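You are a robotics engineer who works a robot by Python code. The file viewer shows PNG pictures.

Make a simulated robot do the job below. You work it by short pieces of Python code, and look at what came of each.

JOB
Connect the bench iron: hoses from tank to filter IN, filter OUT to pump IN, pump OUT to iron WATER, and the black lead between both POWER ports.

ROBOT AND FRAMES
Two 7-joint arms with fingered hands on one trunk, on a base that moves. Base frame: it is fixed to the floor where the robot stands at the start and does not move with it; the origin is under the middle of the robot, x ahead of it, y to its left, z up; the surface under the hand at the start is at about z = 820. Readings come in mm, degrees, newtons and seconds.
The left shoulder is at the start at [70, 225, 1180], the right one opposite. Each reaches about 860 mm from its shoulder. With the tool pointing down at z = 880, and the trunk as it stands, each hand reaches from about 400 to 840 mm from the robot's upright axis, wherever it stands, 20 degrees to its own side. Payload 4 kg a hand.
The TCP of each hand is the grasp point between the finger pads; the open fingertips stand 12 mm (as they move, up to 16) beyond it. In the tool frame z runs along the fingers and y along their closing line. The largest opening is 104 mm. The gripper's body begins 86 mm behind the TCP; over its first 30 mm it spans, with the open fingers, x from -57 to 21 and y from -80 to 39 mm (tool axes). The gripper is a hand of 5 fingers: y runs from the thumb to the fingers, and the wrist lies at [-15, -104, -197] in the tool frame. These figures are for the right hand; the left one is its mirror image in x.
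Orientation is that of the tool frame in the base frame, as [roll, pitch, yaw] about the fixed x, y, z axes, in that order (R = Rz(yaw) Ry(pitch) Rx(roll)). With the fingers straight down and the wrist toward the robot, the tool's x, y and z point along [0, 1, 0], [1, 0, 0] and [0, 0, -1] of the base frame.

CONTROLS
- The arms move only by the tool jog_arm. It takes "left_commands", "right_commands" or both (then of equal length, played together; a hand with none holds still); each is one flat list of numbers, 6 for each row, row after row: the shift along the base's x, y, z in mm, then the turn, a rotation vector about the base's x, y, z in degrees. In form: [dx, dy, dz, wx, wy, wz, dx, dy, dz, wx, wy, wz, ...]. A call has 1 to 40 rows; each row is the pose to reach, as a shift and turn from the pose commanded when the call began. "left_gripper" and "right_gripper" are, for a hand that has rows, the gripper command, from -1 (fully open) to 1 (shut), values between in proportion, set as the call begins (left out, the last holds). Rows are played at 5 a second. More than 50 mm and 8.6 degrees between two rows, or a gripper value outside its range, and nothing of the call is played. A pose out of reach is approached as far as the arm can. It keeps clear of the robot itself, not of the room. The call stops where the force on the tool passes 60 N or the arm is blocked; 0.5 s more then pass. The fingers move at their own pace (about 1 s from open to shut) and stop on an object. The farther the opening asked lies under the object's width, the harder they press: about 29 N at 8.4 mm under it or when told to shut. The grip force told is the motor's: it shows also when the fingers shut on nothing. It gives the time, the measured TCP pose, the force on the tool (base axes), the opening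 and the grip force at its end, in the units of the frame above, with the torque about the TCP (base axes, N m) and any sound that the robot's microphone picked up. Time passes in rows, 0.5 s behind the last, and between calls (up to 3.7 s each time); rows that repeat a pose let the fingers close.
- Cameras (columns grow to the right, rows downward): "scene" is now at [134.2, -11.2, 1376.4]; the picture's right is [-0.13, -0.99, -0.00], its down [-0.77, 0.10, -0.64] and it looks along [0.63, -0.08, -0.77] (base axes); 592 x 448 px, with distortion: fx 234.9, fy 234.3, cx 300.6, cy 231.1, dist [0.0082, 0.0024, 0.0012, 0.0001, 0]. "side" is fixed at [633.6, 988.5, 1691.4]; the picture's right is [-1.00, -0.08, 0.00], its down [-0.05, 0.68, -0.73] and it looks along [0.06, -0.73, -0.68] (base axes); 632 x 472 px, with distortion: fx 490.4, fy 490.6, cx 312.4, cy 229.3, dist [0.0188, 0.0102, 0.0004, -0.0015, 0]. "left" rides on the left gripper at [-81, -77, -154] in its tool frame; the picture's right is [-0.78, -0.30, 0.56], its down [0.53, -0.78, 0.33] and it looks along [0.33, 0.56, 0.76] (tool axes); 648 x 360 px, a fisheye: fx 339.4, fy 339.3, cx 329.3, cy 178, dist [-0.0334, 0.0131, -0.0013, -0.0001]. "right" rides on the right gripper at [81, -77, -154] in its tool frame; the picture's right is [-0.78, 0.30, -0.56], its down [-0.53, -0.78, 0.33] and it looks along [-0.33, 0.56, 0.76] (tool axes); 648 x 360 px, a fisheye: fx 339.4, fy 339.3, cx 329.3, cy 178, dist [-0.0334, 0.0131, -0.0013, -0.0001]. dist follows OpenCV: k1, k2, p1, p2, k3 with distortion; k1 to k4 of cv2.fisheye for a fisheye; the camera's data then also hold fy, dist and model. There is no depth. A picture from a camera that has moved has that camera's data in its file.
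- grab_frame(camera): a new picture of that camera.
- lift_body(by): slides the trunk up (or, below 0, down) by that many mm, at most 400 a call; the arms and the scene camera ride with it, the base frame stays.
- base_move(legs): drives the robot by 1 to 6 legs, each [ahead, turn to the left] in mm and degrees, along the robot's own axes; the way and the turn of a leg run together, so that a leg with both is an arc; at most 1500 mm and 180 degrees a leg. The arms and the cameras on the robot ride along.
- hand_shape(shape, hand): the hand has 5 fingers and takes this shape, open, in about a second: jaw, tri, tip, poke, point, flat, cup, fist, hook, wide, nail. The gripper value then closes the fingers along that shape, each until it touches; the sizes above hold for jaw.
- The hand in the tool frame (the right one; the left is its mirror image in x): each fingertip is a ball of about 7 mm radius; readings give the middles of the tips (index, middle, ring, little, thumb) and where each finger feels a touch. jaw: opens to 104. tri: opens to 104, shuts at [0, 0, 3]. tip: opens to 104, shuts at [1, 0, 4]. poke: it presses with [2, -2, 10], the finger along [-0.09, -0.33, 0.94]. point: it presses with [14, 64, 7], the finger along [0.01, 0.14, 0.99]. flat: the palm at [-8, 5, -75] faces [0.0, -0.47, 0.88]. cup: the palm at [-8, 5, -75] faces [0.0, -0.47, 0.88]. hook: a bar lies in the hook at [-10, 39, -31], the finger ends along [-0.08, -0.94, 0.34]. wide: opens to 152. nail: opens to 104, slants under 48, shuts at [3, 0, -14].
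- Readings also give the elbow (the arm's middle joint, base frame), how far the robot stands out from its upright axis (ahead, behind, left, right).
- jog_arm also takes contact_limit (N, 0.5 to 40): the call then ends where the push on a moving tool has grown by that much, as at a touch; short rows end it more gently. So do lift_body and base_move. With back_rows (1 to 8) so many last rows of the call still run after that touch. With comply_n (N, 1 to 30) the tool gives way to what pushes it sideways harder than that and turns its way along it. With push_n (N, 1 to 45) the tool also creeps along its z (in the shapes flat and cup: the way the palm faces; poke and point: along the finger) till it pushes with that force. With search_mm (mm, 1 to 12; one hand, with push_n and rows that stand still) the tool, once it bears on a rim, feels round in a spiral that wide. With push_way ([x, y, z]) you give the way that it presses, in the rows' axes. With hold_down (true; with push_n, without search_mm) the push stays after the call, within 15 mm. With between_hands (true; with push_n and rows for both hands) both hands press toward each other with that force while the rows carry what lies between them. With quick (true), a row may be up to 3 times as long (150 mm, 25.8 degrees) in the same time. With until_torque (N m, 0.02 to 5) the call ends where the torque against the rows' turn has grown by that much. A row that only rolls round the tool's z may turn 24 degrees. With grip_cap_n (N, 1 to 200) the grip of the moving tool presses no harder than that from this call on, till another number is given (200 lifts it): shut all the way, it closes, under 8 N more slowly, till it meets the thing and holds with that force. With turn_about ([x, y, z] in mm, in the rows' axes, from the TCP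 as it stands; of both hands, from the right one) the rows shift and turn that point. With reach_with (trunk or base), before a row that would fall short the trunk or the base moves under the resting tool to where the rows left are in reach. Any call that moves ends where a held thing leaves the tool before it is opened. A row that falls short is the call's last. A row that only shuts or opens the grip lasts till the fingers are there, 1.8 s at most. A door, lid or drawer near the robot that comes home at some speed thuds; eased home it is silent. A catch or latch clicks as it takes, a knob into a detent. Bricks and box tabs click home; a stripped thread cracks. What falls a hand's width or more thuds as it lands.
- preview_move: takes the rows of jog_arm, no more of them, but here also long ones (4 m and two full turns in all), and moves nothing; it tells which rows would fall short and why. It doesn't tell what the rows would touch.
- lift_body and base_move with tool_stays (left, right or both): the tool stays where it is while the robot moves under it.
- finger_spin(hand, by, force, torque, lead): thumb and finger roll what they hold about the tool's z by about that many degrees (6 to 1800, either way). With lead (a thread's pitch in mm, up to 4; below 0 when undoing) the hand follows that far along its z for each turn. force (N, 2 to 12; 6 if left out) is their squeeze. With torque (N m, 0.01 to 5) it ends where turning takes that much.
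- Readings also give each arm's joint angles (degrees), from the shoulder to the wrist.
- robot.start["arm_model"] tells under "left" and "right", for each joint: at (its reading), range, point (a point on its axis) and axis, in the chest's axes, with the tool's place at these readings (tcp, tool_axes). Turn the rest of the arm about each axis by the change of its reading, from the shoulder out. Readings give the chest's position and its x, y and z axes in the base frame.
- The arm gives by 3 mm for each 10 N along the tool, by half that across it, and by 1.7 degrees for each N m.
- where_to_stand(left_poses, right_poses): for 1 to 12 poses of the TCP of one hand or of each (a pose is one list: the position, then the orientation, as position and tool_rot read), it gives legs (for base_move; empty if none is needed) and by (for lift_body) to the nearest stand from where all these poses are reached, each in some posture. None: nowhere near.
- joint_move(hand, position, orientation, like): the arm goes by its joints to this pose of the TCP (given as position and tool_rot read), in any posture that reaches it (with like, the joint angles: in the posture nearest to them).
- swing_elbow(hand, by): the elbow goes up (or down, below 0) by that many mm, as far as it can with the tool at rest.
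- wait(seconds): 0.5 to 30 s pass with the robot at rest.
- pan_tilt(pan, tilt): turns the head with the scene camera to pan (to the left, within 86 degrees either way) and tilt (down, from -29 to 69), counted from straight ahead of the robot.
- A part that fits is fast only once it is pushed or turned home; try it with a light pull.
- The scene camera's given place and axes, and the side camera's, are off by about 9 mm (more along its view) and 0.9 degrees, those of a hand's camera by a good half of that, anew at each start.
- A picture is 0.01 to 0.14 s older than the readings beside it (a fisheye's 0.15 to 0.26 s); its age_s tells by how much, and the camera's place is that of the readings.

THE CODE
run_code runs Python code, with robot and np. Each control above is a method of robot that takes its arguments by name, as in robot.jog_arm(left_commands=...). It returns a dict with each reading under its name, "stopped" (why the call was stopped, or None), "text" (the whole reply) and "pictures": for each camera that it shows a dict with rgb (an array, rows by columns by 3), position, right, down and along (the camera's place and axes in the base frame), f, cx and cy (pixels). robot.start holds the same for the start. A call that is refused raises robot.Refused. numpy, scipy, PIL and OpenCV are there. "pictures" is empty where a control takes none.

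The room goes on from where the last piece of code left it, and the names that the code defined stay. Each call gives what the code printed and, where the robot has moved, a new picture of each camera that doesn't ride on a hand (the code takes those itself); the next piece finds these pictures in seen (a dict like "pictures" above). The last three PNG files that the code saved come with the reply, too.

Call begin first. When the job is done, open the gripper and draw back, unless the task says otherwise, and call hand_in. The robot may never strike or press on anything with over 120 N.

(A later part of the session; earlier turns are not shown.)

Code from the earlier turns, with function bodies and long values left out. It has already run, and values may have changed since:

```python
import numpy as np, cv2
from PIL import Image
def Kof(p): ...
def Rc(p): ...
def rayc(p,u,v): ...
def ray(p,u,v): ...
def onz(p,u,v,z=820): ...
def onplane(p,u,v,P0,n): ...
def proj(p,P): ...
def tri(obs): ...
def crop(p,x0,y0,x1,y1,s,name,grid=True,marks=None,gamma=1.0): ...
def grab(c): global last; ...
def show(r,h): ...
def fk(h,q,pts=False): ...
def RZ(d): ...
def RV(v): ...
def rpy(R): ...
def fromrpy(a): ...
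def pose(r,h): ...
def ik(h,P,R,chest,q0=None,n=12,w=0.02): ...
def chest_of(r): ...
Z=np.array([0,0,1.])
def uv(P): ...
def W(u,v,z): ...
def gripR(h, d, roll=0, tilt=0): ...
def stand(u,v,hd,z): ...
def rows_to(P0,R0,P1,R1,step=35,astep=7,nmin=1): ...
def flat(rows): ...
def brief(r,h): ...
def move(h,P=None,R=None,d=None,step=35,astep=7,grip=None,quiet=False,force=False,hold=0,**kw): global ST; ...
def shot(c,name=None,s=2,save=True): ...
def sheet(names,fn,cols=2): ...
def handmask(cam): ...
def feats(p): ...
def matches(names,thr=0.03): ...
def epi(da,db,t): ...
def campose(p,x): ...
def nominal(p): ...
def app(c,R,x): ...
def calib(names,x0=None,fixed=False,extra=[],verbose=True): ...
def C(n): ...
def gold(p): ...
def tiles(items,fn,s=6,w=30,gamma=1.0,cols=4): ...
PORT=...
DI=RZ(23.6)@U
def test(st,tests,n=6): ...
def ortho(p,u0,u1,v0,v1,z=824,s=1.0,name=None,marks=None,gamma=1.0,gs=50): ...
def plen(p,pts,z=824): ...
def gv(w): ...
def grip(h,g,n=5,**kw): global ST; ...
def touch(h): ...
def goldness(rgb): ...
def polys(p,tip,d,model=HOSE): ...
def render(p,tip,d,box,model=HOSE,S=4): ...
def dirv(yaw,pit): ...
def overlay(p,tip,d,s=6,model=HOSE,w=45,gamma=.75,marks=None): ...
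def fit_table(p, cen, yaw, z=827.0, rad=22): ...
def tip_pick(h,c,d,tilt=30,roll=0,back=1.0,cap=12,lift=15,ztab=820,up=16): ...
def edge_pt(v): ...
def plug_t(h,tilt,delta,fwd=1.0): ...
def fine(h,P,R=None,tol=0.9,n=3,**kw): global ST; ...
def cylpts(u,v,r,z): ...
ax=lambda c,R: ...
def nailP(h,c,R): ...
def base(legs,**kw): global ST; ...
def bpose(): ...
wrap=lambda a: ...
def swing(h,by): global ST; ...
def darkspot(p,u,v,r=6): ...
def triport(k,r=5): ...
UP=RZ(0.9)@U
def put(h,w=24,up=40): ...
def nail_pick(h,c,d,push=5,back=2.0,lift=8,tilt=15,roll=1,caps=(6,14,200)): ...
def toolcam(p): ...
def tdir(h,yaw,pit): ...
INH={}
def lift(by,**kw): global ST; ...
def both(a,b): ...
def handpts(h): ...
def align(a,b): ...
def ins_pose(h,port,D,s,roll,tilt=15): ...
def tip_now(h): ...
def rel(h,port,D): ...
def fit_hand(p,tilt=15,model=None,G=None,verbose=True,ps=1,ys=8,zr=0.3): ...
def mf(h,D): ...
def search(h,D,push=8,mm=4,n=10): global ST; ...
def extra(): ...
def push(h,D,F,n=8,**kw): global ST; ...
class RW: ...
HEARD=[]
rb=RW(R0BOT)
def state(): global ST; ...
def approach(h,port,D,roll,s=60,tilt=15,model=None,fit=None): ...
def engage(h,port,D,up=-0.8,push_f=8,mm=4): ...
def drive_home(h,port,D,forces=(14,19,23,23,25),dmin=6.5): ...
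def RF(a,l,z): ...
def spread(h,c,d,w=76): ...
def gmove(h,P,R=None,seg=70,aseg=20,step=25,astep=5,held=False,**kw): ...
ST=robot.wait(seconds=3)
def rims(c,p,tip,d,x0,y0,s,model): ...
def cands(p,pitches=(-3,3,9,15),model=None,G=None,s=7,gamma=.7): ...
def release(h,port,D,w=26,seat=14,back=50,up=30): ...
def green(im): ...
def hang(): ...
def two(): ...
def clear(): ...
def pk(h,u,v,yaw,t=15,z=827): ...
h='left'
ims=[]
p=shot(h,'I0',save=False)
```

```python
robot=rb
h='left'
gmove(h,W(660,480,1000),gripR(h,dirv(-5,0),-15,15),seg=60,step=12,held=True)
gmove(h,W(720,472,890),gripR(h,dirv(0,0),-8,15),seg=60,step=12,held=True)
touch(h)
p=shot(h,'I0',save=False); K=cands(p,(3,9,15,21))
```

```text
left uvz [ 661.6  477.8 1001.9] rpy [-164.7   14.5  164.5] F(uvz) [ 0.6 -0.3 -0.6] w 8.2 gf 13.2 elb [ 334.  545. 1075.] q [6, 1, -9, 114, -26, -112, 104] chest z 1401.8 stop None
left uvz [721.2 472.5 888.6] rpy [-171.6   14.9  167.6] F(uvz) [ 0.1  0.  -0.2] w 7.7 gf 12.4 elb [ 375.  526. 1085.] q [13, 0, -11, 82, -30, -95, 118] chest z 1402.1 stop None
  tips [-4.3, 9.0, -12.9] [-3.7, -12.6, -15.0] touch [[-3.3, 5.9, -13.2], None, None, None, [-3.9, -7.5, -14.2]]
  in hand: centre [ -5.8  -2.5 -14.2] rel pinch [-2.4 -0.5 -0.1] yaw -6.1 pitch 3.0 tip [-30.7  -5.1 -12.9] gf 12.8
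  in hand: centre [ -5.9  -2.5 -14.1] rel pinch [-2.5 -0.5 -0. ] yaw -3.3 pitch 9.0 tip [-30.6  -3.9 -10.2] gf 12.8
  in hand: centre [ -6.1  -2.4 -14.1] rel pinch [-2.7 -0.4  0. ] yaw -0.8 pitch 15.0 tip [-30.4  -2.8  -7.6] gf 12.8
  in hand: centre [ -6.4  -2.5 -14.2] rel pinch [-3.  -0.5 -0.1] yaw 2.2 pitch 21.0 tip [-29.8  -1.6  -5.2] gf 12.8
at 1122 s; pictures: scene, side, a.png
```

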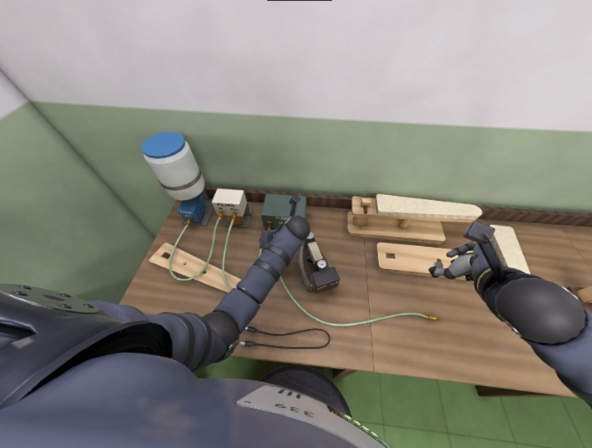

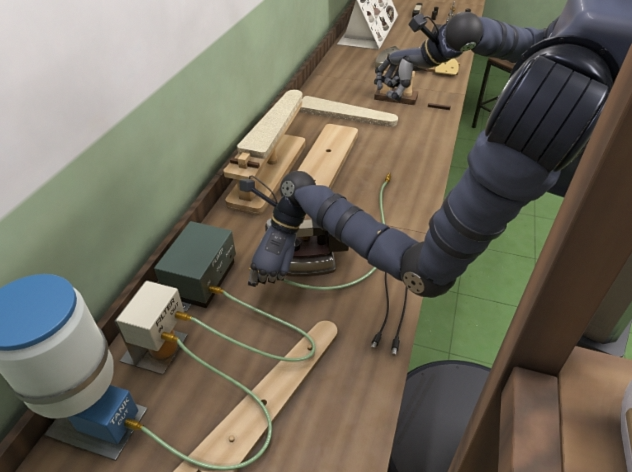

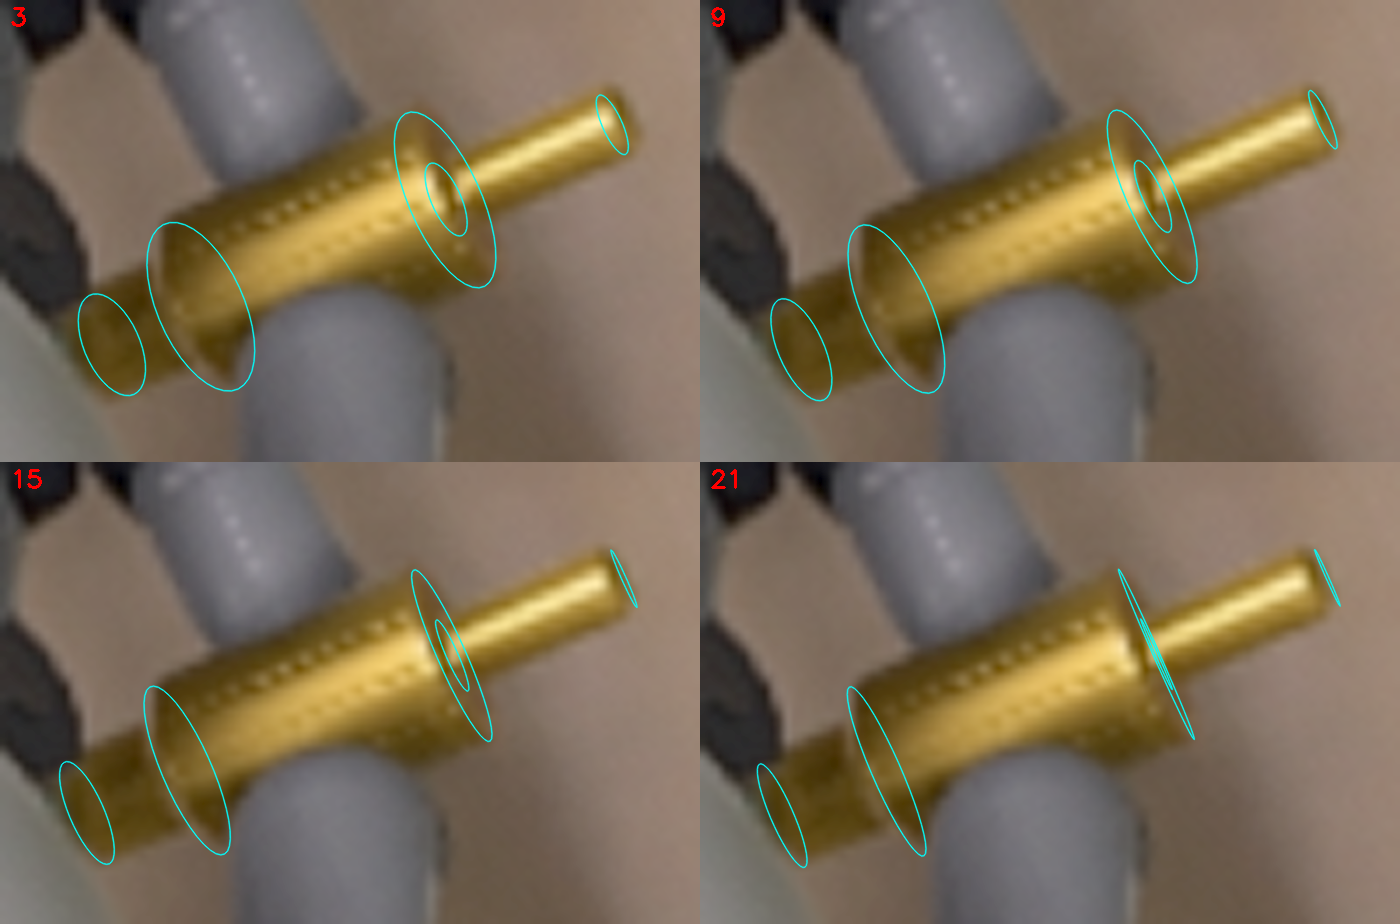

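```python
robot=rb
h='left'; INH[h]=K[15]; port=PORT['pout']
lift(-70,tool_stays='left'); brief(ST,h); brief(ST,'right')
approach(h,port,UP,-5,s=55)
```

```text
chest z 1331.2 stop None w 7.6 29.2
left uvz [721.2 472.7 890.1] rpy [-171.6   15.   167.6] F(uvz) [ 0.1 -0.2 -0.3] w 7.6 gf 13.3 elb [ 383.  525. 1017.] q [15, 0, -11, 93, -30, -106, 112] chest z 1331.2 stop None
right uvz [ 564.5   76.5 1078. ] rpy [-179.7  -30.1   28. ] F(uvz) [0.6 0.2 0.3] w 29.2 gf 0.1 elb [ 220. -149. 1142.] q [27, 50, -42, 140, 19, -89, 103] chest z 1331.2 stop None
left uvz [738.5 469.7 849.9] rpy [-175.1   15.1  168. ] F(uvz) [-1.1 -1.1  0.2] w 7.6 gf 13.1 elb [ 397.  515. 1023.] q [18, -1, -12, 80, -33, -100, 118] chest z 1331.2 stop None
  in hand: centre [ -6.   -2.8 -14.2] rel pinch [-2.5 -0.7  0.2] yaw 1.6 pitch 15.3 tip [-30.2  -2.1  -7.6] gf 13.0
  tip rel port: depth -56.3 left 0.9 up -1.0 | dir left 2.0 up -0.2 deg
left uvz [784.7 471.1 851.6] rpy [-174.8   14.9  166.4] F(uvz) [-0.1  0.9 -0.6] w 7.6 gf 13.7 elb [ 432.  508. 1042.] q [25, 0, -10, 70, -31, -95, 116] chest z 1331.2 stop None
  fine 0 err [-0.   0.5  0.6]
  in hand: centre [ -6.   -2.7 -14.1] rel pinch [-2.4 -0.6  0.3] yaw 1.7 pitch 15.3 tip [-30.2  -2.   -7.5] gf 13.1
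  tip rel port: depth -10.1 left 0.7 up 0.6 | dir left 0.3 up -0.4 deg
at 1128 s; pictures: scene, side, b.png, a.png
```

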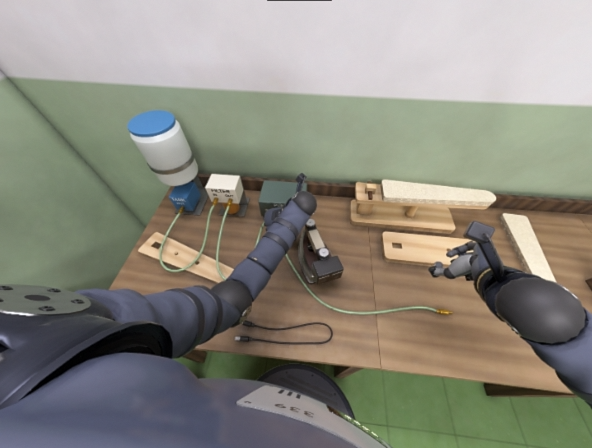

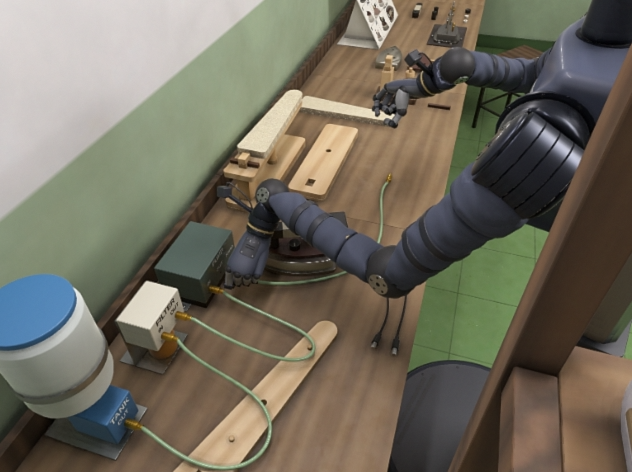

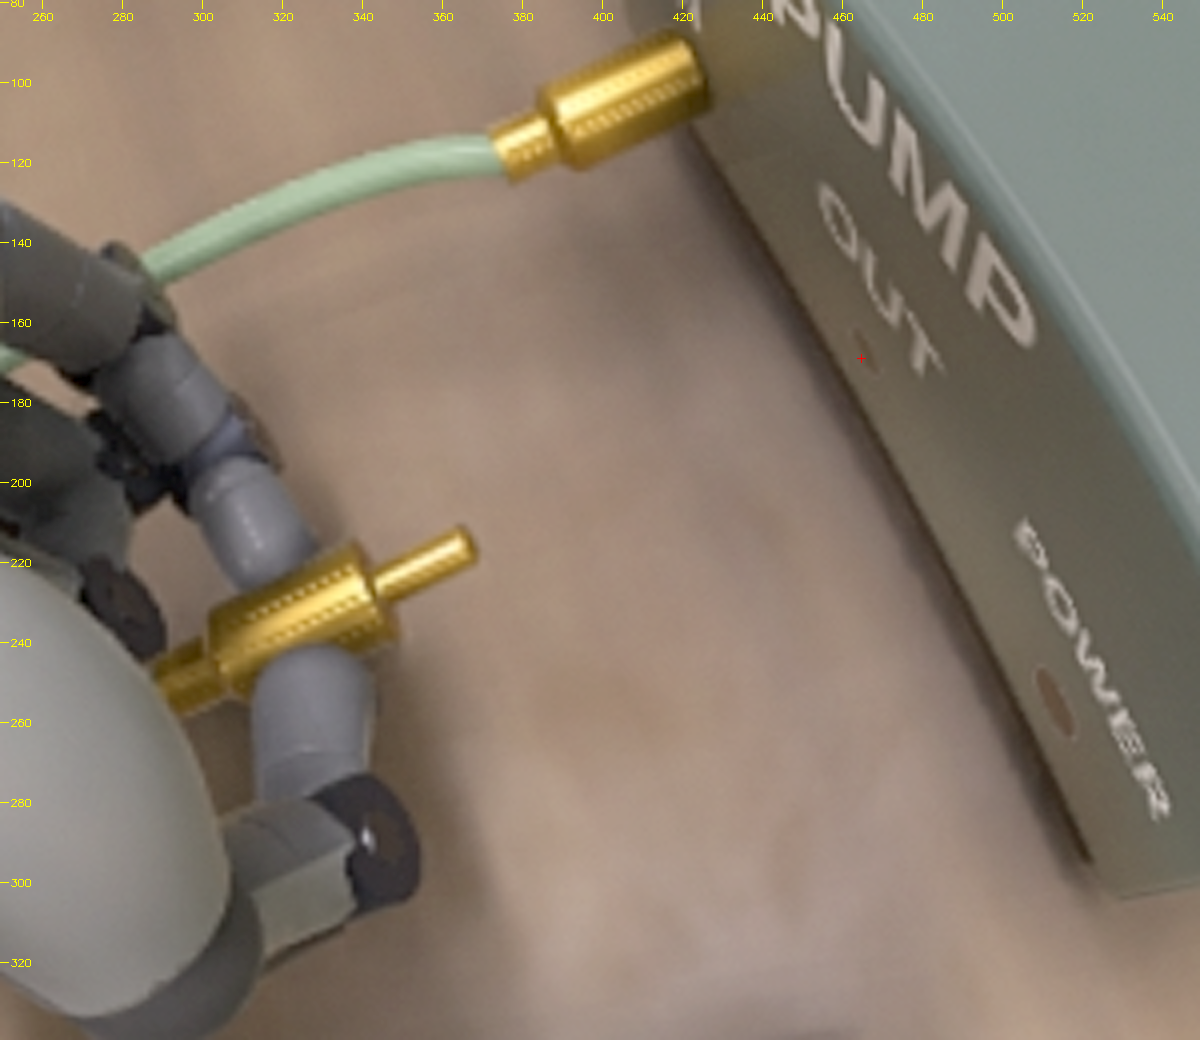

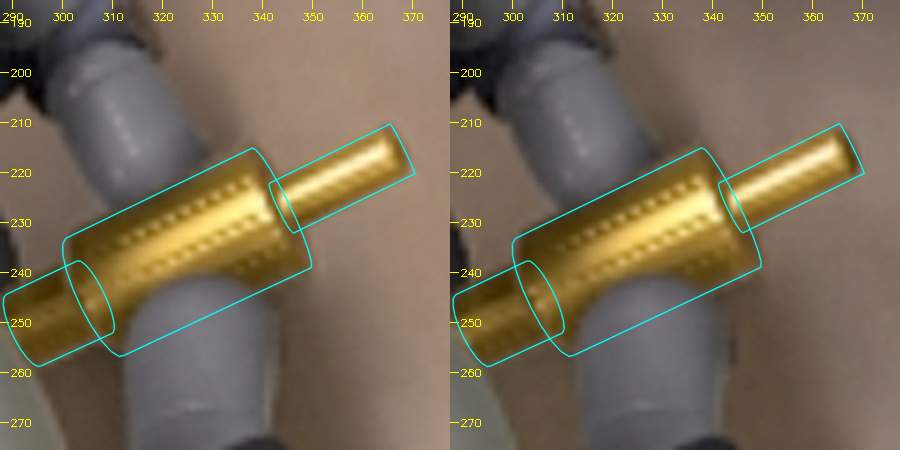

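```python
robot=rb
h='left'
e=engage(h,port,UP,up=0.5,push_f=7)
```

```text
tip rel port: depth -10.1 left 0.7 up 0.6 | dir left 0.3 up -0.4 deg
  tip rel port: depth -3.0 left -0.6 up 0.6 | dir left 0.3 up -0.4 deg
  tip rel port: depth -3.0 left -0.6 up 0.6 | dir left 0.3 up -0.4 deg
left uvz [801.1 471.3 851.8] rpy [-174.8   15.   166.4] F(uvz) [-0.6  1.7  0.1] w 8.0 gf 20.2 elb [ 447.  503. 1049.] q [28, -1, -10, 66, -31, -94, 116] chest z 1331.1 stop stopped in row 8 (left hand): the force on the tool changed by as much as was asked; the commanded pose now lies on the row's line, as far along as the tool got
  tip rel port: depth 6.4 left 0.7 up 0.6 | dir left 0.4 up -0.4 deg
  force along -0.5 left 1.7 up 0.1 | sound None []
at 1132 s; pictures: scene, side, a.png
```

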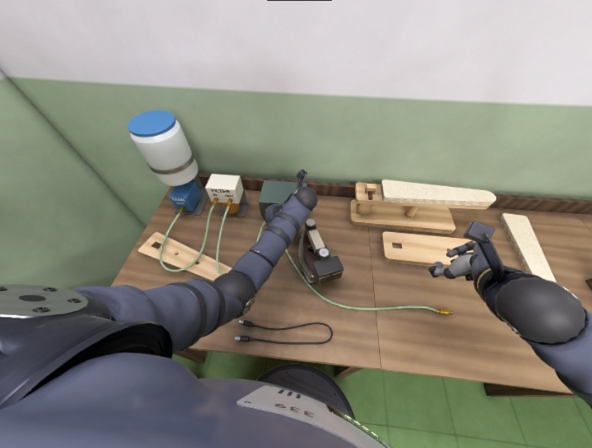

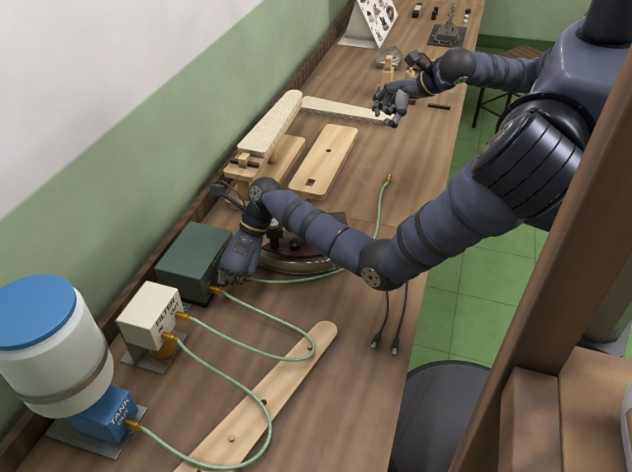

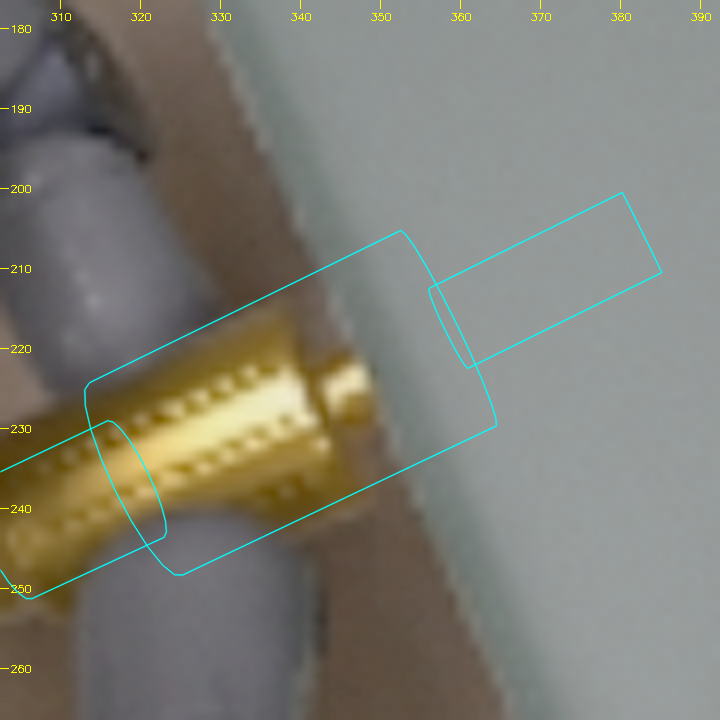

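```python
robot=rb
h='left'
ok=drive_home(h,port,UP); print(ok,HEARD[-2:])
push(h,UP,1); rel(h,port,UP)
p=shot(h,'I5',save=False)
Image.fromarray(overlay(C(p),port+15*UP,UP,s=8,w=45,gamma=.6)).save('a.png')
```

```text
left uvz [805.7 470.4 851. ] rpy [-174.8   14.9  166.4] F(uvz) [-6.1  0.1 -0.6] w 8.0 gf 28.8 elb [ 453.  502. 1052.] q [29, -1, -9, 64, -31, -93, 116] chest z 1331.8 stop None
  tips [-2.8, 9.3, -14.4] [-2.7, -12.5, -16.2] touch [[-3.2, 6.7, -13.5], None, None, None, [-3.5, -8.4, -13.6]]

  tip rel port: depth 11.1 left -0.3 up -0.3 | dir left 0.4 up -0.5 deg
left uvz [811.3 468.4 849.9] rpy [-174.8   14.9  166.5] F(uvz) [-9.3  1.3  0. ] w 8.0 gf 28.9 elb [ 460.  502. 1057.] q [30, -1, -9, 62, -31, -92, 117] chest z 1331.9 stop None
  tips [-2.8, 9.3, -14.4] [-1.9, -12.5, -16.1] touch [[-4.1, 6.1, -12.9], None, None, None, [-2.1, -8.5, -14.7]]

  tip rel port: depth 16.6 left -2.3 up -1.4 | dir left 0.5 up -0.5 deg
  >> HEARD snap at 1136.6
left uvz [813.3 470.8 852. ] rpy [-174.8   14.9  166.6] F(uvz) [-16.8   0.3  -0.3] w 8.1 gf 29.1 elb [ 462.  502. 1060.] q [31, -1, -9, 60, -31, -92, 117] chest z 1330.8 stop None
  tips [-2.8, 9.3, -14.4] [-1.9, -12.5, -16.1] touch [[-3.1, 5.5, -12.1], None, None, None, [-0.5, -8.4, -13.9]]
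heard: snap
  tip rel port: depth 18.6 left 0.0 up 0.7 | dir left 0.6 up -0.5 deg
True [(1004.6, 'snap'), (1136.6, 'snap')]
left uvz [812.3 469.4 852.6] rpy [-174.7   15.   166.2] F(uvz) [-2.8  0.5  0.3] w 8.0 gf 21.9 elb [ 460.  502. 1057.] q [30, -1, -9, 62, -31, -92, 116] chest z 1331.0 stop None
  tips [-2.8, 9.3, -14.4] [-3.2, -13.5, -15.1] touch [[-2.9, 5.3, -13.3], None, None, None, [-3.1, -8.5, -13.7]]

  tip rel port: depth 17.6 left -1.5 up 1.4 | dir left 0.2 up -0.4 deg
at 1140 s; pictures: scene, side, a.png
```

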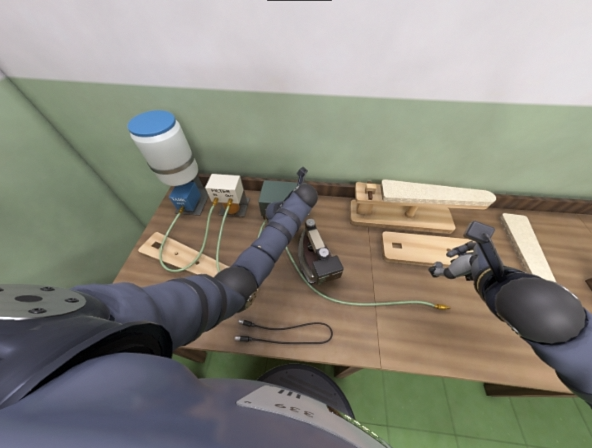

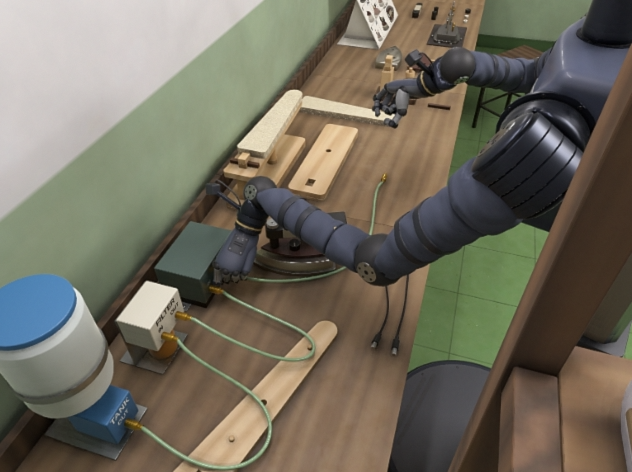

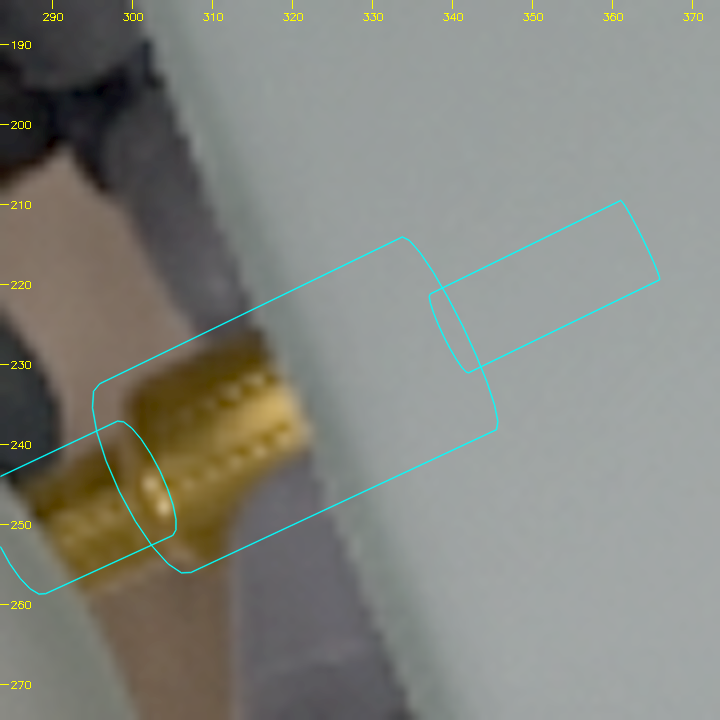

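```python
robot=rb
h='left'
release(h,port,UP,w=23,seat=12,back=45,up=45)
gmove(h,W(690,490,960),gripR(h,dirv(-20,0),-10,25))
p=shot(h,'L5',save=False)
Image.fromarray(cv2.resize(p['rgb'],None,fx=2,fy=2,interpolation=cv2.INTER_CUBIC)).save('b.png')
Image.fromarray(np.hstack([overlay(C(p),PORT[k]+15*UP,UP,s=8,w=35,gamma=.7) for k in ('pin','pout')])).save('a.png')
```

```text
left uvz [813.2 470.7 851.7] rpy [-174.8   14.9  166.5] F(uvz) [-11.1   0.6  -0.8] w 8.4 gf 29.0 elb [ 461.  502. 1059.] q [31, -1, -9, 61, -31, -92, 117] chest z 1331.6 stop None
  tips [-2.8, 9.3, -14.4] [-3.0, -13.0, -15.7] touch [[-3.2, 6.3, -11.9], None, None, None, [-0.9, -7.9, -14.7]]

  tip rel port: depth 18.6 left -0.1 up 0.4 | dir left 0.5 up -0.5 deg
left uvz [812.7 470.8 851.9] rpy [-174.7   15.1  166.3] F(uvz) [-1.5 -0.4 -1.2] w 7.9 gf 29.3 elb [ 461.  502. 1057.] q [30, -1, -9, 62, -31, -92, 116] chest z 1330.4 stop None
  tips [-2.8, 9.3, -14.4] [-3.0, -13.0, -15.7] touch [[-2.0, 6.2, -12.1], None, None, None, [-2.5, -8.0, -14.3]]

left uvz [810.8 471.4 853.5] rpy [-174.7   15.2  166.2] F(uvz) [ 2.4 -0.   0.7] w 7.9 gf 27.6 elb [ 454.  500. 1053.] q [29, -1, -9, 63, -31, -92, 116] chest z 1330.5 stop stopped in row 7 (left hand): the force on the tool changed by as much as was asked; the commanded pose now lies on the row's line, as far along as the tool got
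  tip rel port: depth 16.0 left 0.5 up 2.4 | dir left 0.2 up -0.2 deg
  force along 2.7 left 0.5 up 0.6 | sound None []
left uvz [811.7 468.5 852.4] rpy [-174.9   15.1  166. ] F(uvz) [ 0.3 -3.5  0.8] w 23.7 gf 0.1 elb [ 457.  503. 1055.] q [30, -1, -9, 63, -31, -92, 116] chest z 1330.4 stop None
  tips [[-1.9, 18.8, -14.4], [9.6, -4.3, -48.7]] [-2.7, -20.0, -15.3] touch [[-0.1, 45.5, -21.6], None, None, None, None]
left uvz [806.  471.1 870.9] rpy [-174.7   15.2  166.2] F(uvz) [ 0.1  0.  -0.1] w 24.4 gf 0.1 elb [ 449.  506. 1053.] q [28, -1, -9, 68, -31, -96, 114] chest z 1330.4 stop None
left uvz [759.7 470.6 917.1] rpy [-174.6   15.3  166.3] F(uvz) [-0.   0.1  0.3] w 24.4 gf 0.0 elb [ 419.  510. 1033.] q [22, -1, -10, 86, -34, -106, 109] chest z 1331.7 stop None
left uvz [688.8 490.4 959.8] rpy [-169.5   24.5  149.8] F(uvz) [ 0.3 -0.4  0.2] w 24.4 gf 0.0 elb [ 331.  590. 1003.] q [3, 9, -11, 120, -22, -102, 98] chest z 1331.7 stop None
at 1155 s; pictures: scene, side, b.png, a.png
```

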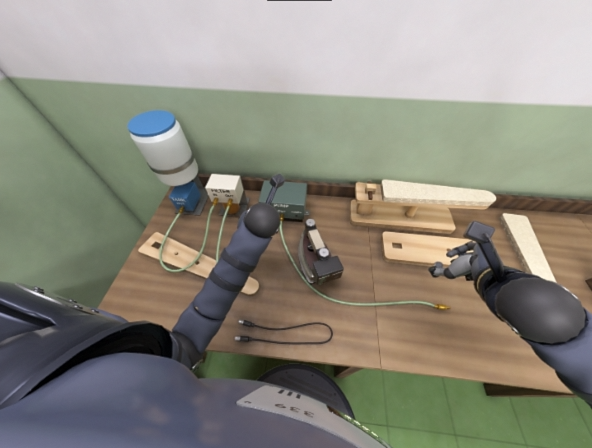

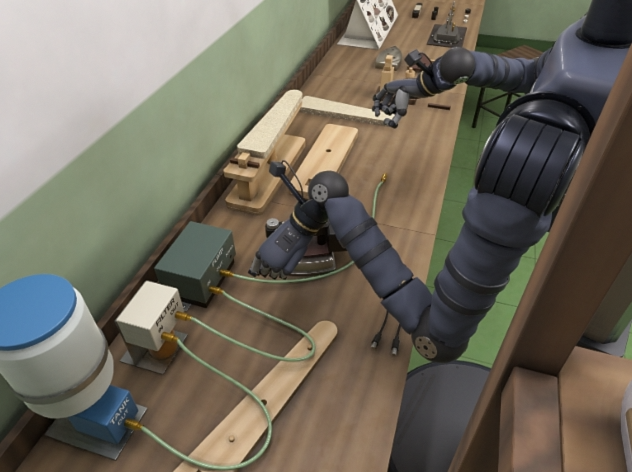

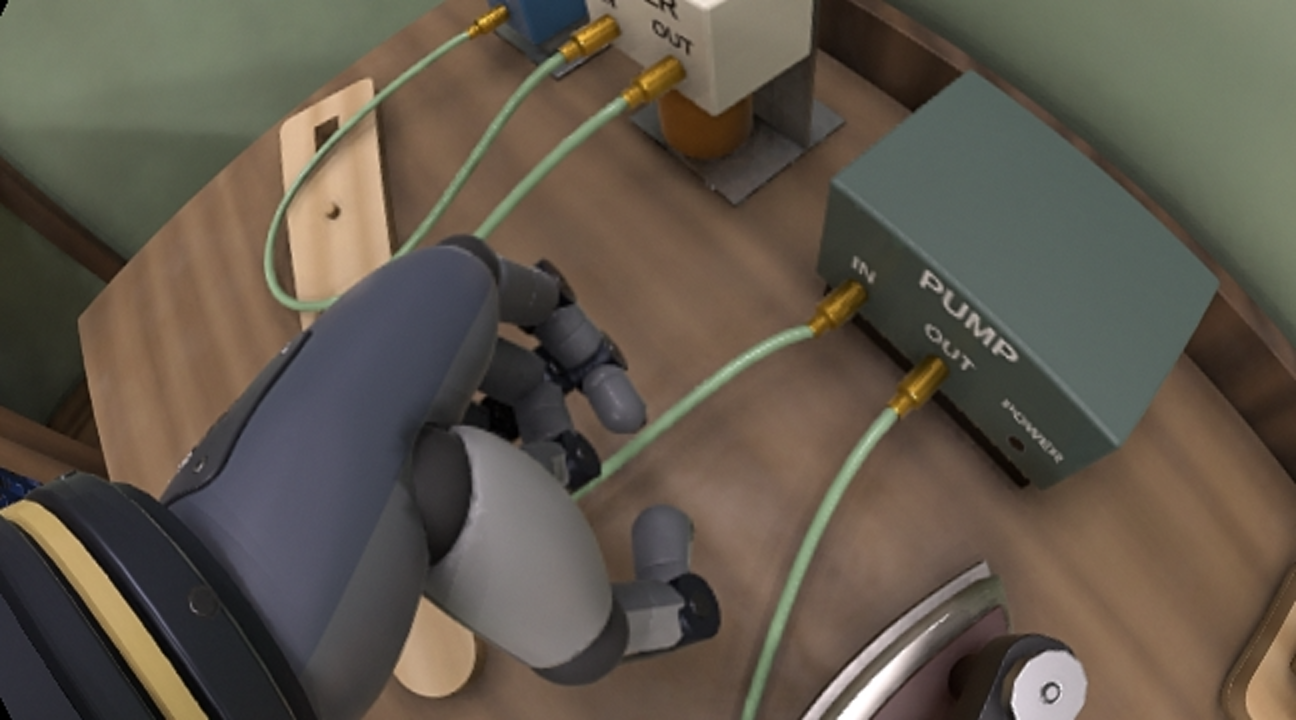

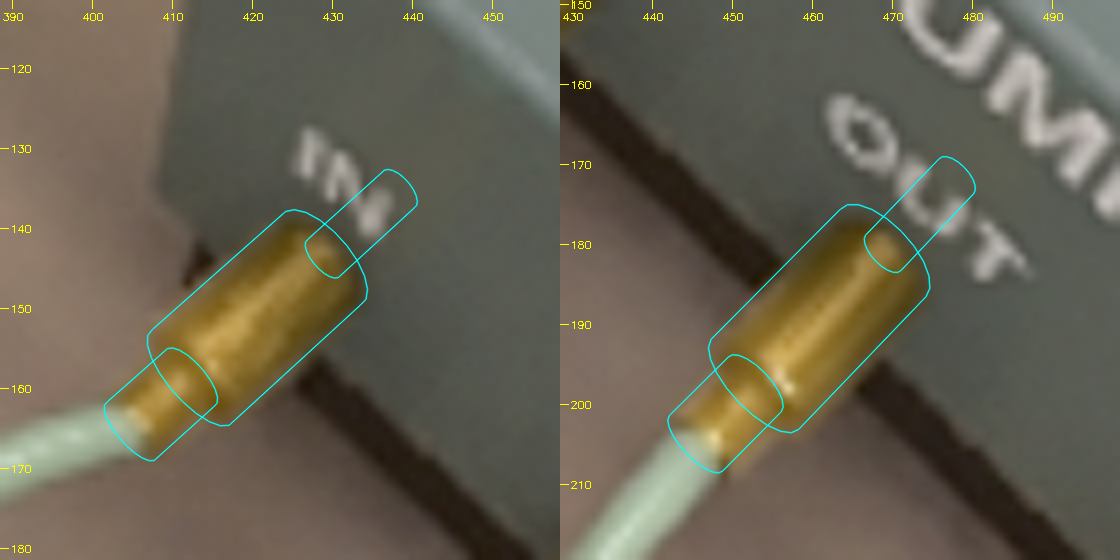

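```python
robot=rb
print(uv(PORT['iwa']),uv(PORT['ipw']),uv(DI))
sc=shot('scene',save=False); ortho(sc,380,820,-200,560,z=826,s=1.4,name='a.png',gamma=.8)
T=[('wat%d'%r,'left',*ins_pose('left',PORT['iwa'],DI,s_,r)) for r in(-15,-30,-45) for s_ in (-14,)]+[('wat-30 s60','left',*ins_pose('left',PORT['iwa'],DI,60,-30))]
for st in [(90,372,-14,1330),(90,372,-25,1330),(60,380,-14,1300)]: test(st,T,n=3)
T=[('B','left',*pk('left',545,-50,-95))]
for st in [(90,372,-40,1330),(90,372,-55,1330)]: test(st,T,n=3)
```

```text
[585.1 271.7 898.6] [568.8 308.9 897.9] [0.9 0.4 0. ]
(90, 372, -14, 1330)
wat-15 left [([23, -23, -24, 68, 148, 113, -24], 0, 0, [310.0, 408.0, 1061.0]), ([64, -23, 147, 2, 15, 93, -19], 96, 0, [446.0, 393.0, 1182.0])]
wat-30 left [([57, 10, -90, 83, -131, 94, 31], 0, 21, [490.0, 543.0, 1153.0]), ([13, -23, -20, 83, 148, 103, -27], 0, 0, [265.0, 421.0, 1041.0])]
wat-45 left [([58, 18, -94, 94, -137, 79, 40], 0, 27, [495.0, 588.0, 1159.0]), ([5, -23, -16, 94, 153, 90, -31], 0, 0, [222.0, 433.0, 1031.0])]
wat-30 s60 left [([67, 3, -107, 87, -118, 87, 47], 0, 26, [504.0, 496.0, 1196.0]), ([7, -23, -31, 87, 148, 107, -19], 0, 0, [230.0, 426.0, 1034.0])]
(90, 372, -25, 1330)
wat-15 left [([17, -23, -9, 81, 136, 113, -31], 0, 0, [289.0, 382.0, 1046.0]), ([61, -23, 135, 2, -164, -98, -172], 96, 0, [437.0, 330.0, 1166.0])]
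wat-30 left [([9, -23, -8, 94, 142, 103, -32], 0, 0, [252.0, 400.0, 1034.0]), ([61, -23, 137, 2, -164, -91, -172], 125, 0, [438.0, 330.0, 1168.0])]
wat-45 left [([1, -23, -5, 103, 151, 91, -34], 0, 0, [215.0, 418.0, 1027.0]), ([59, -23, 147, 77, -164, 66, -172], 220, 0, [429.0, 331.0, 1156.0])]
wat-30 s60 left [([2, -23, -20, 97, 142, 106, -23], 0, 0, [217.0, 412.0, 1030.0]), ([52, -23, 147, 75, -164, 68, -172], 288, 0, [410.0, 340.0, 1129.0])]
(60, 380, -14, 1300)
wat-15 left [([30, -23, -23, 64, 150, 115, -24], 2, 0, [311.0, 409.0, 1049.0]), ([69, -23, 147, 2, -164, -95, 160], 87, 0, [426.0, 398.0, 1172.0])]
wat-30 left [([76, 7, -109, 80, -109, 81, 34], 0, 30, [497.0, 525.0, 1216.0]), ([20, -23, -19, 80, 150, 106, -28], 0, 0, [269.0, 421.0, 1025.0])]
wat-45 left [([64, 17, -95, 91, -131, 78, 37], 0, 33, [481.0, 588.0, 1159.0]), ([12, -23, -15, 91, 155, 95, -31], 0, 0, [228.0, 432.0, 1009.0])]
wat-30 s60 left [([78, 0, -113, 85, -107, 81, 46], 0, 23, [490.0, 488.0, 1224.0]), ([14, -23, -30, 85, 151, 111, -19], 0, 0, [236.0, 426.0, 1014.0])]
(90, 372, -40, 1330)
B left [([27, -23, -12, 48, 134, 53, -102], 0, 0, [321.0, 298.0, 1070.0]), ([55, -23, 147, 2, -19, 36, -88], 48, 0, [399.0, 251.0, 1142.0])]
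(90, 372, -55, 1330)
B left [([18, -12, -7, 69, 141, 60, -106], 0, 11, [322.0, 306.0, 1030.0]), ([75, -23, 147, 50, -3, 9, -89], 59, 0, [385.0, 136.0, 1234.0])]
at 1155 s; pictures: scene, side, a.png
```

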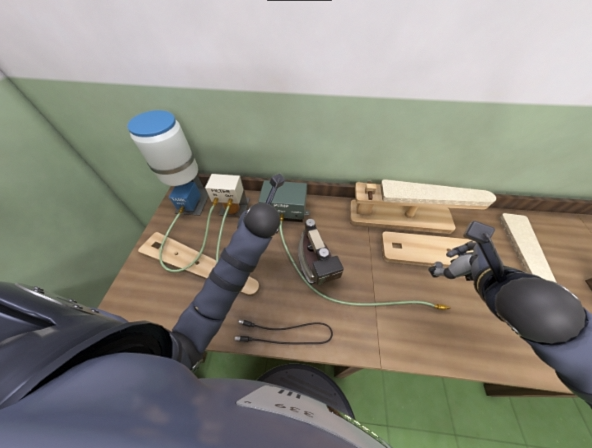

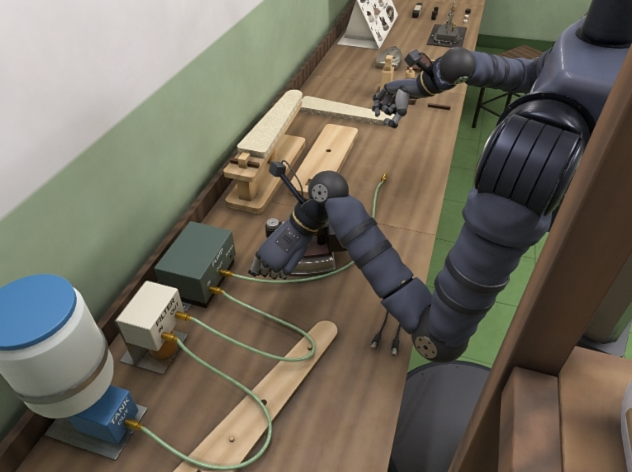

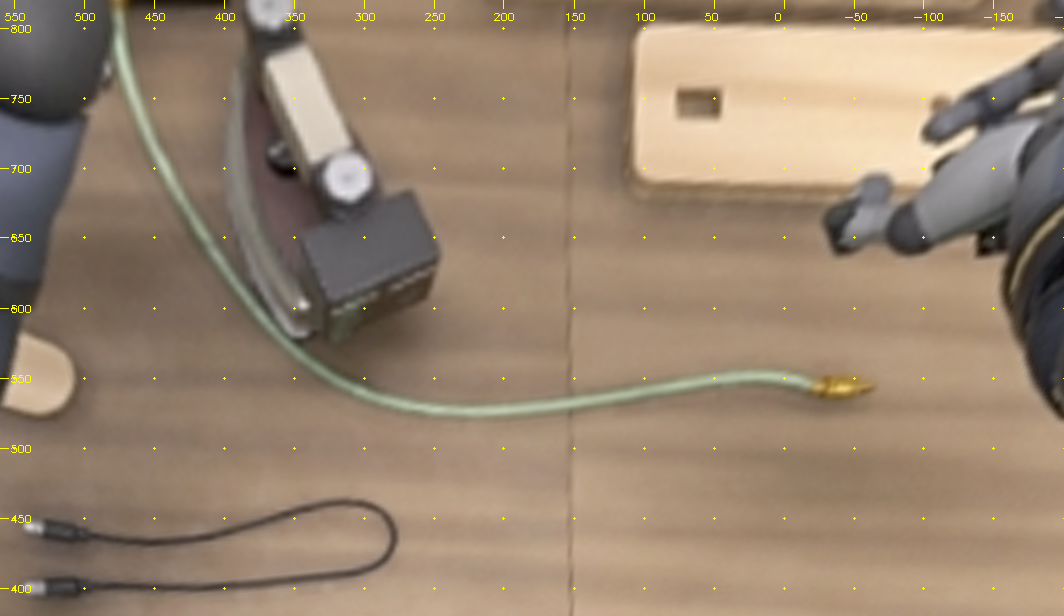

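```python
robot=rb
h='right'; INH[h]=(np.array([30.2,-2.,-7.8]),tdir(h,0,15))
st=(162,355.5,-14.4,1331)
q=ST['right_joint angles']
for nm,(P,R) in [('rev',pk(h,545,-43,85,0)),('rev2',pk(h,555,-30,145,0)),('rev3',pk(h,562,-15,205,0))]:
    o=ik(h,P,R,stand(*st),q0=q)[0]; q=o[0]; print(nm,np.round(o[0]),round(o[1]),round(o[2]),uv(o[3]))
q=ST['right_joint angles']
for nm,(P,R) in [('pick60',pk(h,562,-15,60)),('pick40',pk(h,562,-15,40)),('pick25',pk(h,562,-15,25)),('wat',ins_pose(h,PORT['iwa'],DI,60,15)),('wat',ins_pose(h,PORT['iwa'],DI,-14,15)),('wat30',ins_pose(h,PORT['iwa'],DI,-14,30))]:
    o=ik(h,P,R,stand(*st),q0=q)[0]; q=o[0]; print(nm,np.round(o[0]),round(o[1]),round(o[2]),uv(o[3]))
grip(h,gv(24),n=4)
gmove(h,W(548,-65,870),gripR(h,dirv(85,0),0,0),seg=80)
p=shot(h,'R9',save=False)
ortho(C(p),460,640,-120,60,z=827,s=4,name='b.png',gamma=.8,gs=20)
c,d,im=fit_table(C(p),(545,-43),-92); Image.fromarray(im).save('a.png')
```

```text
rev [ 26.  58. -67.  98.  18. -35.  57.] 0 46 [ 194.8 -164.  1163.7]
rev2 [ 22.  46. -42.  77.  88. -53. -69.] 0 62 [ 218.3 -127.  1116.3]
rev3 [  42.   31.  -54.   51.   87.  -89. -122.] 0 26 [ 333.7  -81.2 1123.5]
pick60 [ 17.  52. -57.  99.   8. -42.  86.] 0 45 [ 184.1 -139.7 1127.1]
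pick40 [ 13.  45. -51. 100.  -1. -60. 101.] 0 44 [ 183.8 -112.2 1096.3]
pick25 [ 12.  39. -49. 100.  -5. -72. 110.] 0 43 [ 192.   -86.7 1074. ]
wat [  10.   15.  -58.  116.  -10. -105.  114.] 0 10 [ 220.2   38.4 1014.2]
wat [  18.    6.  -57.  102.   -8. -102.  112.] 0 13 [ 276.5   77.2 1019.9]
wat30 [ 16.   7. -47. 103.   7. -98. 109.] 0 17 [ 266.4   70.3 1017.7]
right uvz [ 563.7   77.7 1077.3] rpy [-180.   -30.1   28.1] F(uvz) [0.5 0.4 0.4] w 23.6 gf 0.0 elb [ 223. -149. 1139.] q [27, 50, -42, 140, 19, -89, 103] chest z 1331.7 stop None
  tips [[1.9, 19.7, -13.5], [-9.6, -3.6, -47.0]] [1.6, -19.6, -14.5] touch None
right uvz [ 559.9   41.2 1026.9] rpy [178.2 -22.7  39.1] F(uvz) [-0.1 -0.9 -0.8] w 23.6 gf 0.0 elb [ 166. -126. 1107.] q [9, 47, -26, 134, 19, -78, 78] chest z 1331.9 stop None
  off by 4.5
right uvz [556.6 -29.4 921.8] rpy [178.1  -7.4  59.9] F(uvz) [ 0.1  0.3 -0.3] w 23.6 gf 0.1 elb [ 138.  -85. 1074.] q [-1, 40, -13, 115, 26, -62, 32] chest z 1331.8 stop None
right uvz [547.5 -69.  869.2] rpy [179.9   0.   70.7] F(uvz) [-0.1  0.2 -0.3] w 23.6 gf 0.0 elb [ 135. -108. 1094.] q [0, 45, -18, 104, 32, -52, 17] chest z 1331.8 stop None
  off by 4.1
plug centre [558.1 -48.  827. ] yaw -89.1
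at 1163 s; pictures: scene, side, b.png, a.png
```

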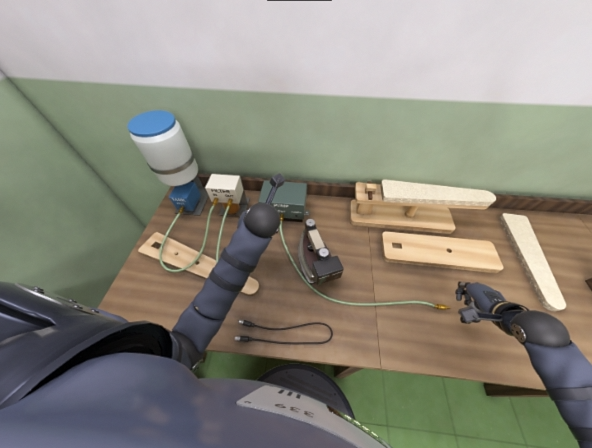

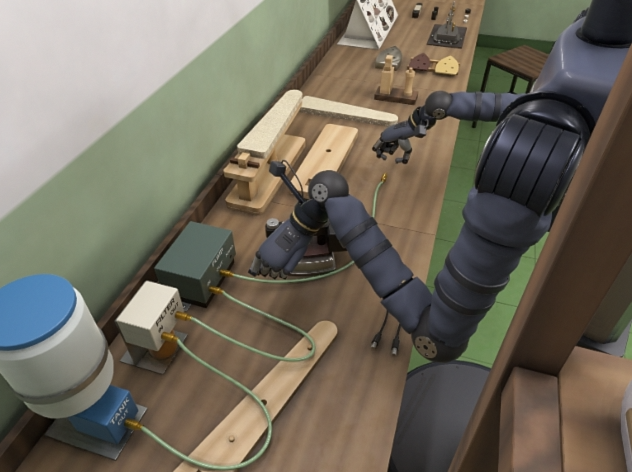

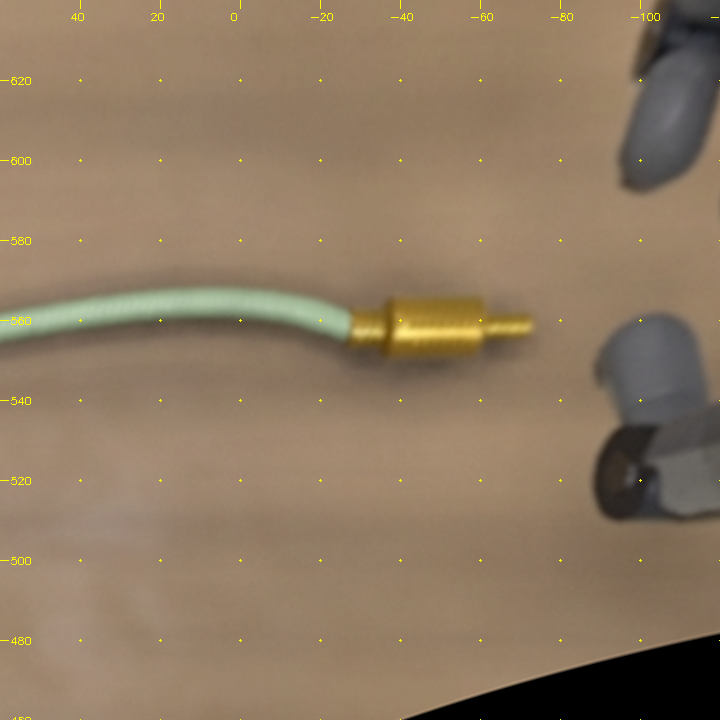

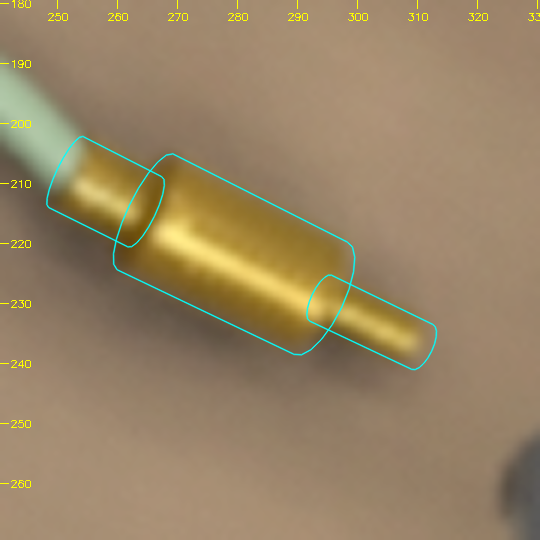

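```python
robot=rb
h='right'
ok=nail_pick(h,c,-d,back=0,lift=4,tilt=3,caps=(6,12)); print(ok)
if ok:
    hinge=c-20.5*d; P0,R0=pose(ST,h)
    for a in (30,60,90):
        Rr=RV(Z*a); P=hinge+Rr@(P0-hinge); gmove(h,P+[0,0,1.5],Rr@R0,held=True,aseg=31)
    move(h,d=[0,0,-12],step=2,contact_limit=2.5)
    grip(h,gv(26),n=5,grip_cap_n=200)
    move(h,d=[0,0,45],step=8)
    p=shot(h,'R9',save=False)
    ortho(C(p),480,660,-120,60,z=827,s=4,name='b.png',gamma=.8,gs=20)
```

```text
right uvz [557.  -48.8 828. ] rpy [178.8  -2.8  76.1] F(uvz) [ 0.6 -0.  -0.4] w 23.6 gf 0.0 elb [ 148. -100. 1086.] q [2, 43, -23, 96, 38, -43, 8] chest z 1331.8 stop None
  fine 2 err [-0.9  0.5  0.3]
right uvz [558.1 -49.  812.3] rpy [179.   -3.3  76.5] F(uvz) [ 0.4 -0.2  0.5] w 23.8 gf 0.1 elb [ 150.  -95. 1080.] q [3, 42, -24, 93, 39, -41, 6] chest z 1331.8 stop stopped in row 6 (right hand): the force on the tool changed by as much as was asked; the commanded pose now lies on the row's line, as far along as the tool got
  tips [1.9, 19.7, -13.5] [2.9, -19.4, -14.7] touch [None, None, None, None, [-1.9, -22.6, -6.4]]
  ball centres at [557.1 -47.1 826.9]
right uvz [559.2 -48.8 812. ] rpy [178.7  -3.3  76.4] F(uvz) [-0.9 -0.6  4.9] w 10.3 gf 5.7 elb [ 151.  -94. 1083.] q [3, 42, -24, 93, 39, -40, 6] chest z 1331.8 stop None
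  tips [[3.9, 11.3, -14.2], [-8.5, -3.1, -59.6]] [3.0, -14.0, -15.8] touch [[3.7, 8.5, -10.4], None, None, None, [3.3, -7.7, -14.5]]
right uvz [559.6 -48.5 811.9] rpy [178.7  -3.3  76.5] F(uvz) [-0.2 -0.1  5. ] w 9.7 gf 12.3 elb [ 149.  -94. 1084.] q [3, 42, -24, 93, 39, -40, 6] chest z 1331.8 stop None
  tips [[3.9, 11.3, -14.2], [-9.1, -2.4, -59.0]] [3.1, -12.9, -15.7] touch [[4.0, 8.1, -12.2], None, None, None, [3.0, -7.6, -16.3]]
right uvz [559.1 -47.8 813.4] rpy [179.   -3.4  76.6] F(uvz) [ 0.7  0.1 -0.5] w 9.3 gf 12.3 elb [ 149.  -94. 1083.] q [3, 42, -24, 93, 39, -41, 6] chest z 1331.8 stop None
  tips [3.9, 11.3, -14.2] [3.1, -12.9, -15.7] touch [[3.4, 7.0, -13.7], None, None, None, [3.4, -7.5, -15.0]]
True
right uvz [568.1 -44.2 815.2] rpy [179.   -3.3 106.6] F(uvz) [ 0.9 -0.2 -0.8] w 9.2 gf 12.2 elb [ 195. -127. 1108.] q [16, 46, -36, 81, 77, -44, -42] chest z 1331.8 stop None
right uvz [576.2 -38.5 815. ] rpy [178.6  -3.4 136.3] F(uvz) [-0.1 -0.4 -0.3] w 9.2 gf 12.5 elb [ 252. -109. 1108.] q [28, 40, -39, 65, 90, -65, -79] chest z 1331.8 stop None
right uvz [579.  -24.1 815.2] rpy [178.7  -3.3 166.8] F(uvz) [-0.1 -0.2 -0.1] w 9.2 gf 12.3 elb [ 319.  -83. 1114.] q [39, 32, -46, 50, 88, -83, -105] chest z 1331.8 stop None
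right uvz [580.2 -24.4 812.3] rpy [178.8  -3.3 166.6] F(uvz) [ 0.8 -0.3  0.5] w 9.5 gf 12.1 elb [ 319.  -83. 1114.] q [39, 31, -46, 49, 88, -83, -105] chest z 1331.8 stop stopped in row 3 (right hand): the force on the tool changed by as much as was asked; the commanded pose now lies on the row's line, as far along as the tool got
right uvz [579.1 -24.7 813. ] rpy [178.8  -3.3 166.6] F(uvz) [0.1 0.9 2.7] w 27.6 gf 0.1 elb [ 319.  -83. 1114.] q [39, 31, -46, 49, 88, -83, -105] chest z 1331.9 stop None
  tips [[1.8, 20.4, -13.2], [-8.7, -3.8, -47.7]] [2.8, -20.7, -14.4] touch [None, None, None, None, [-1.7, -23.4, -7.3]]
right uvz [578.4 -24.5 857.2] rpy [178.8  -3.3 166.6] F(uvz) [ 0.1 -0.6 -0.1] w 26.6 gf 0.1 elb [ 305. -101. 1125.] q [39, 36, -44, 60, 89, -86, -98] chest z 1331.8 stop None
at 1185 s; pictures: scene, side, a.png, b.png
```

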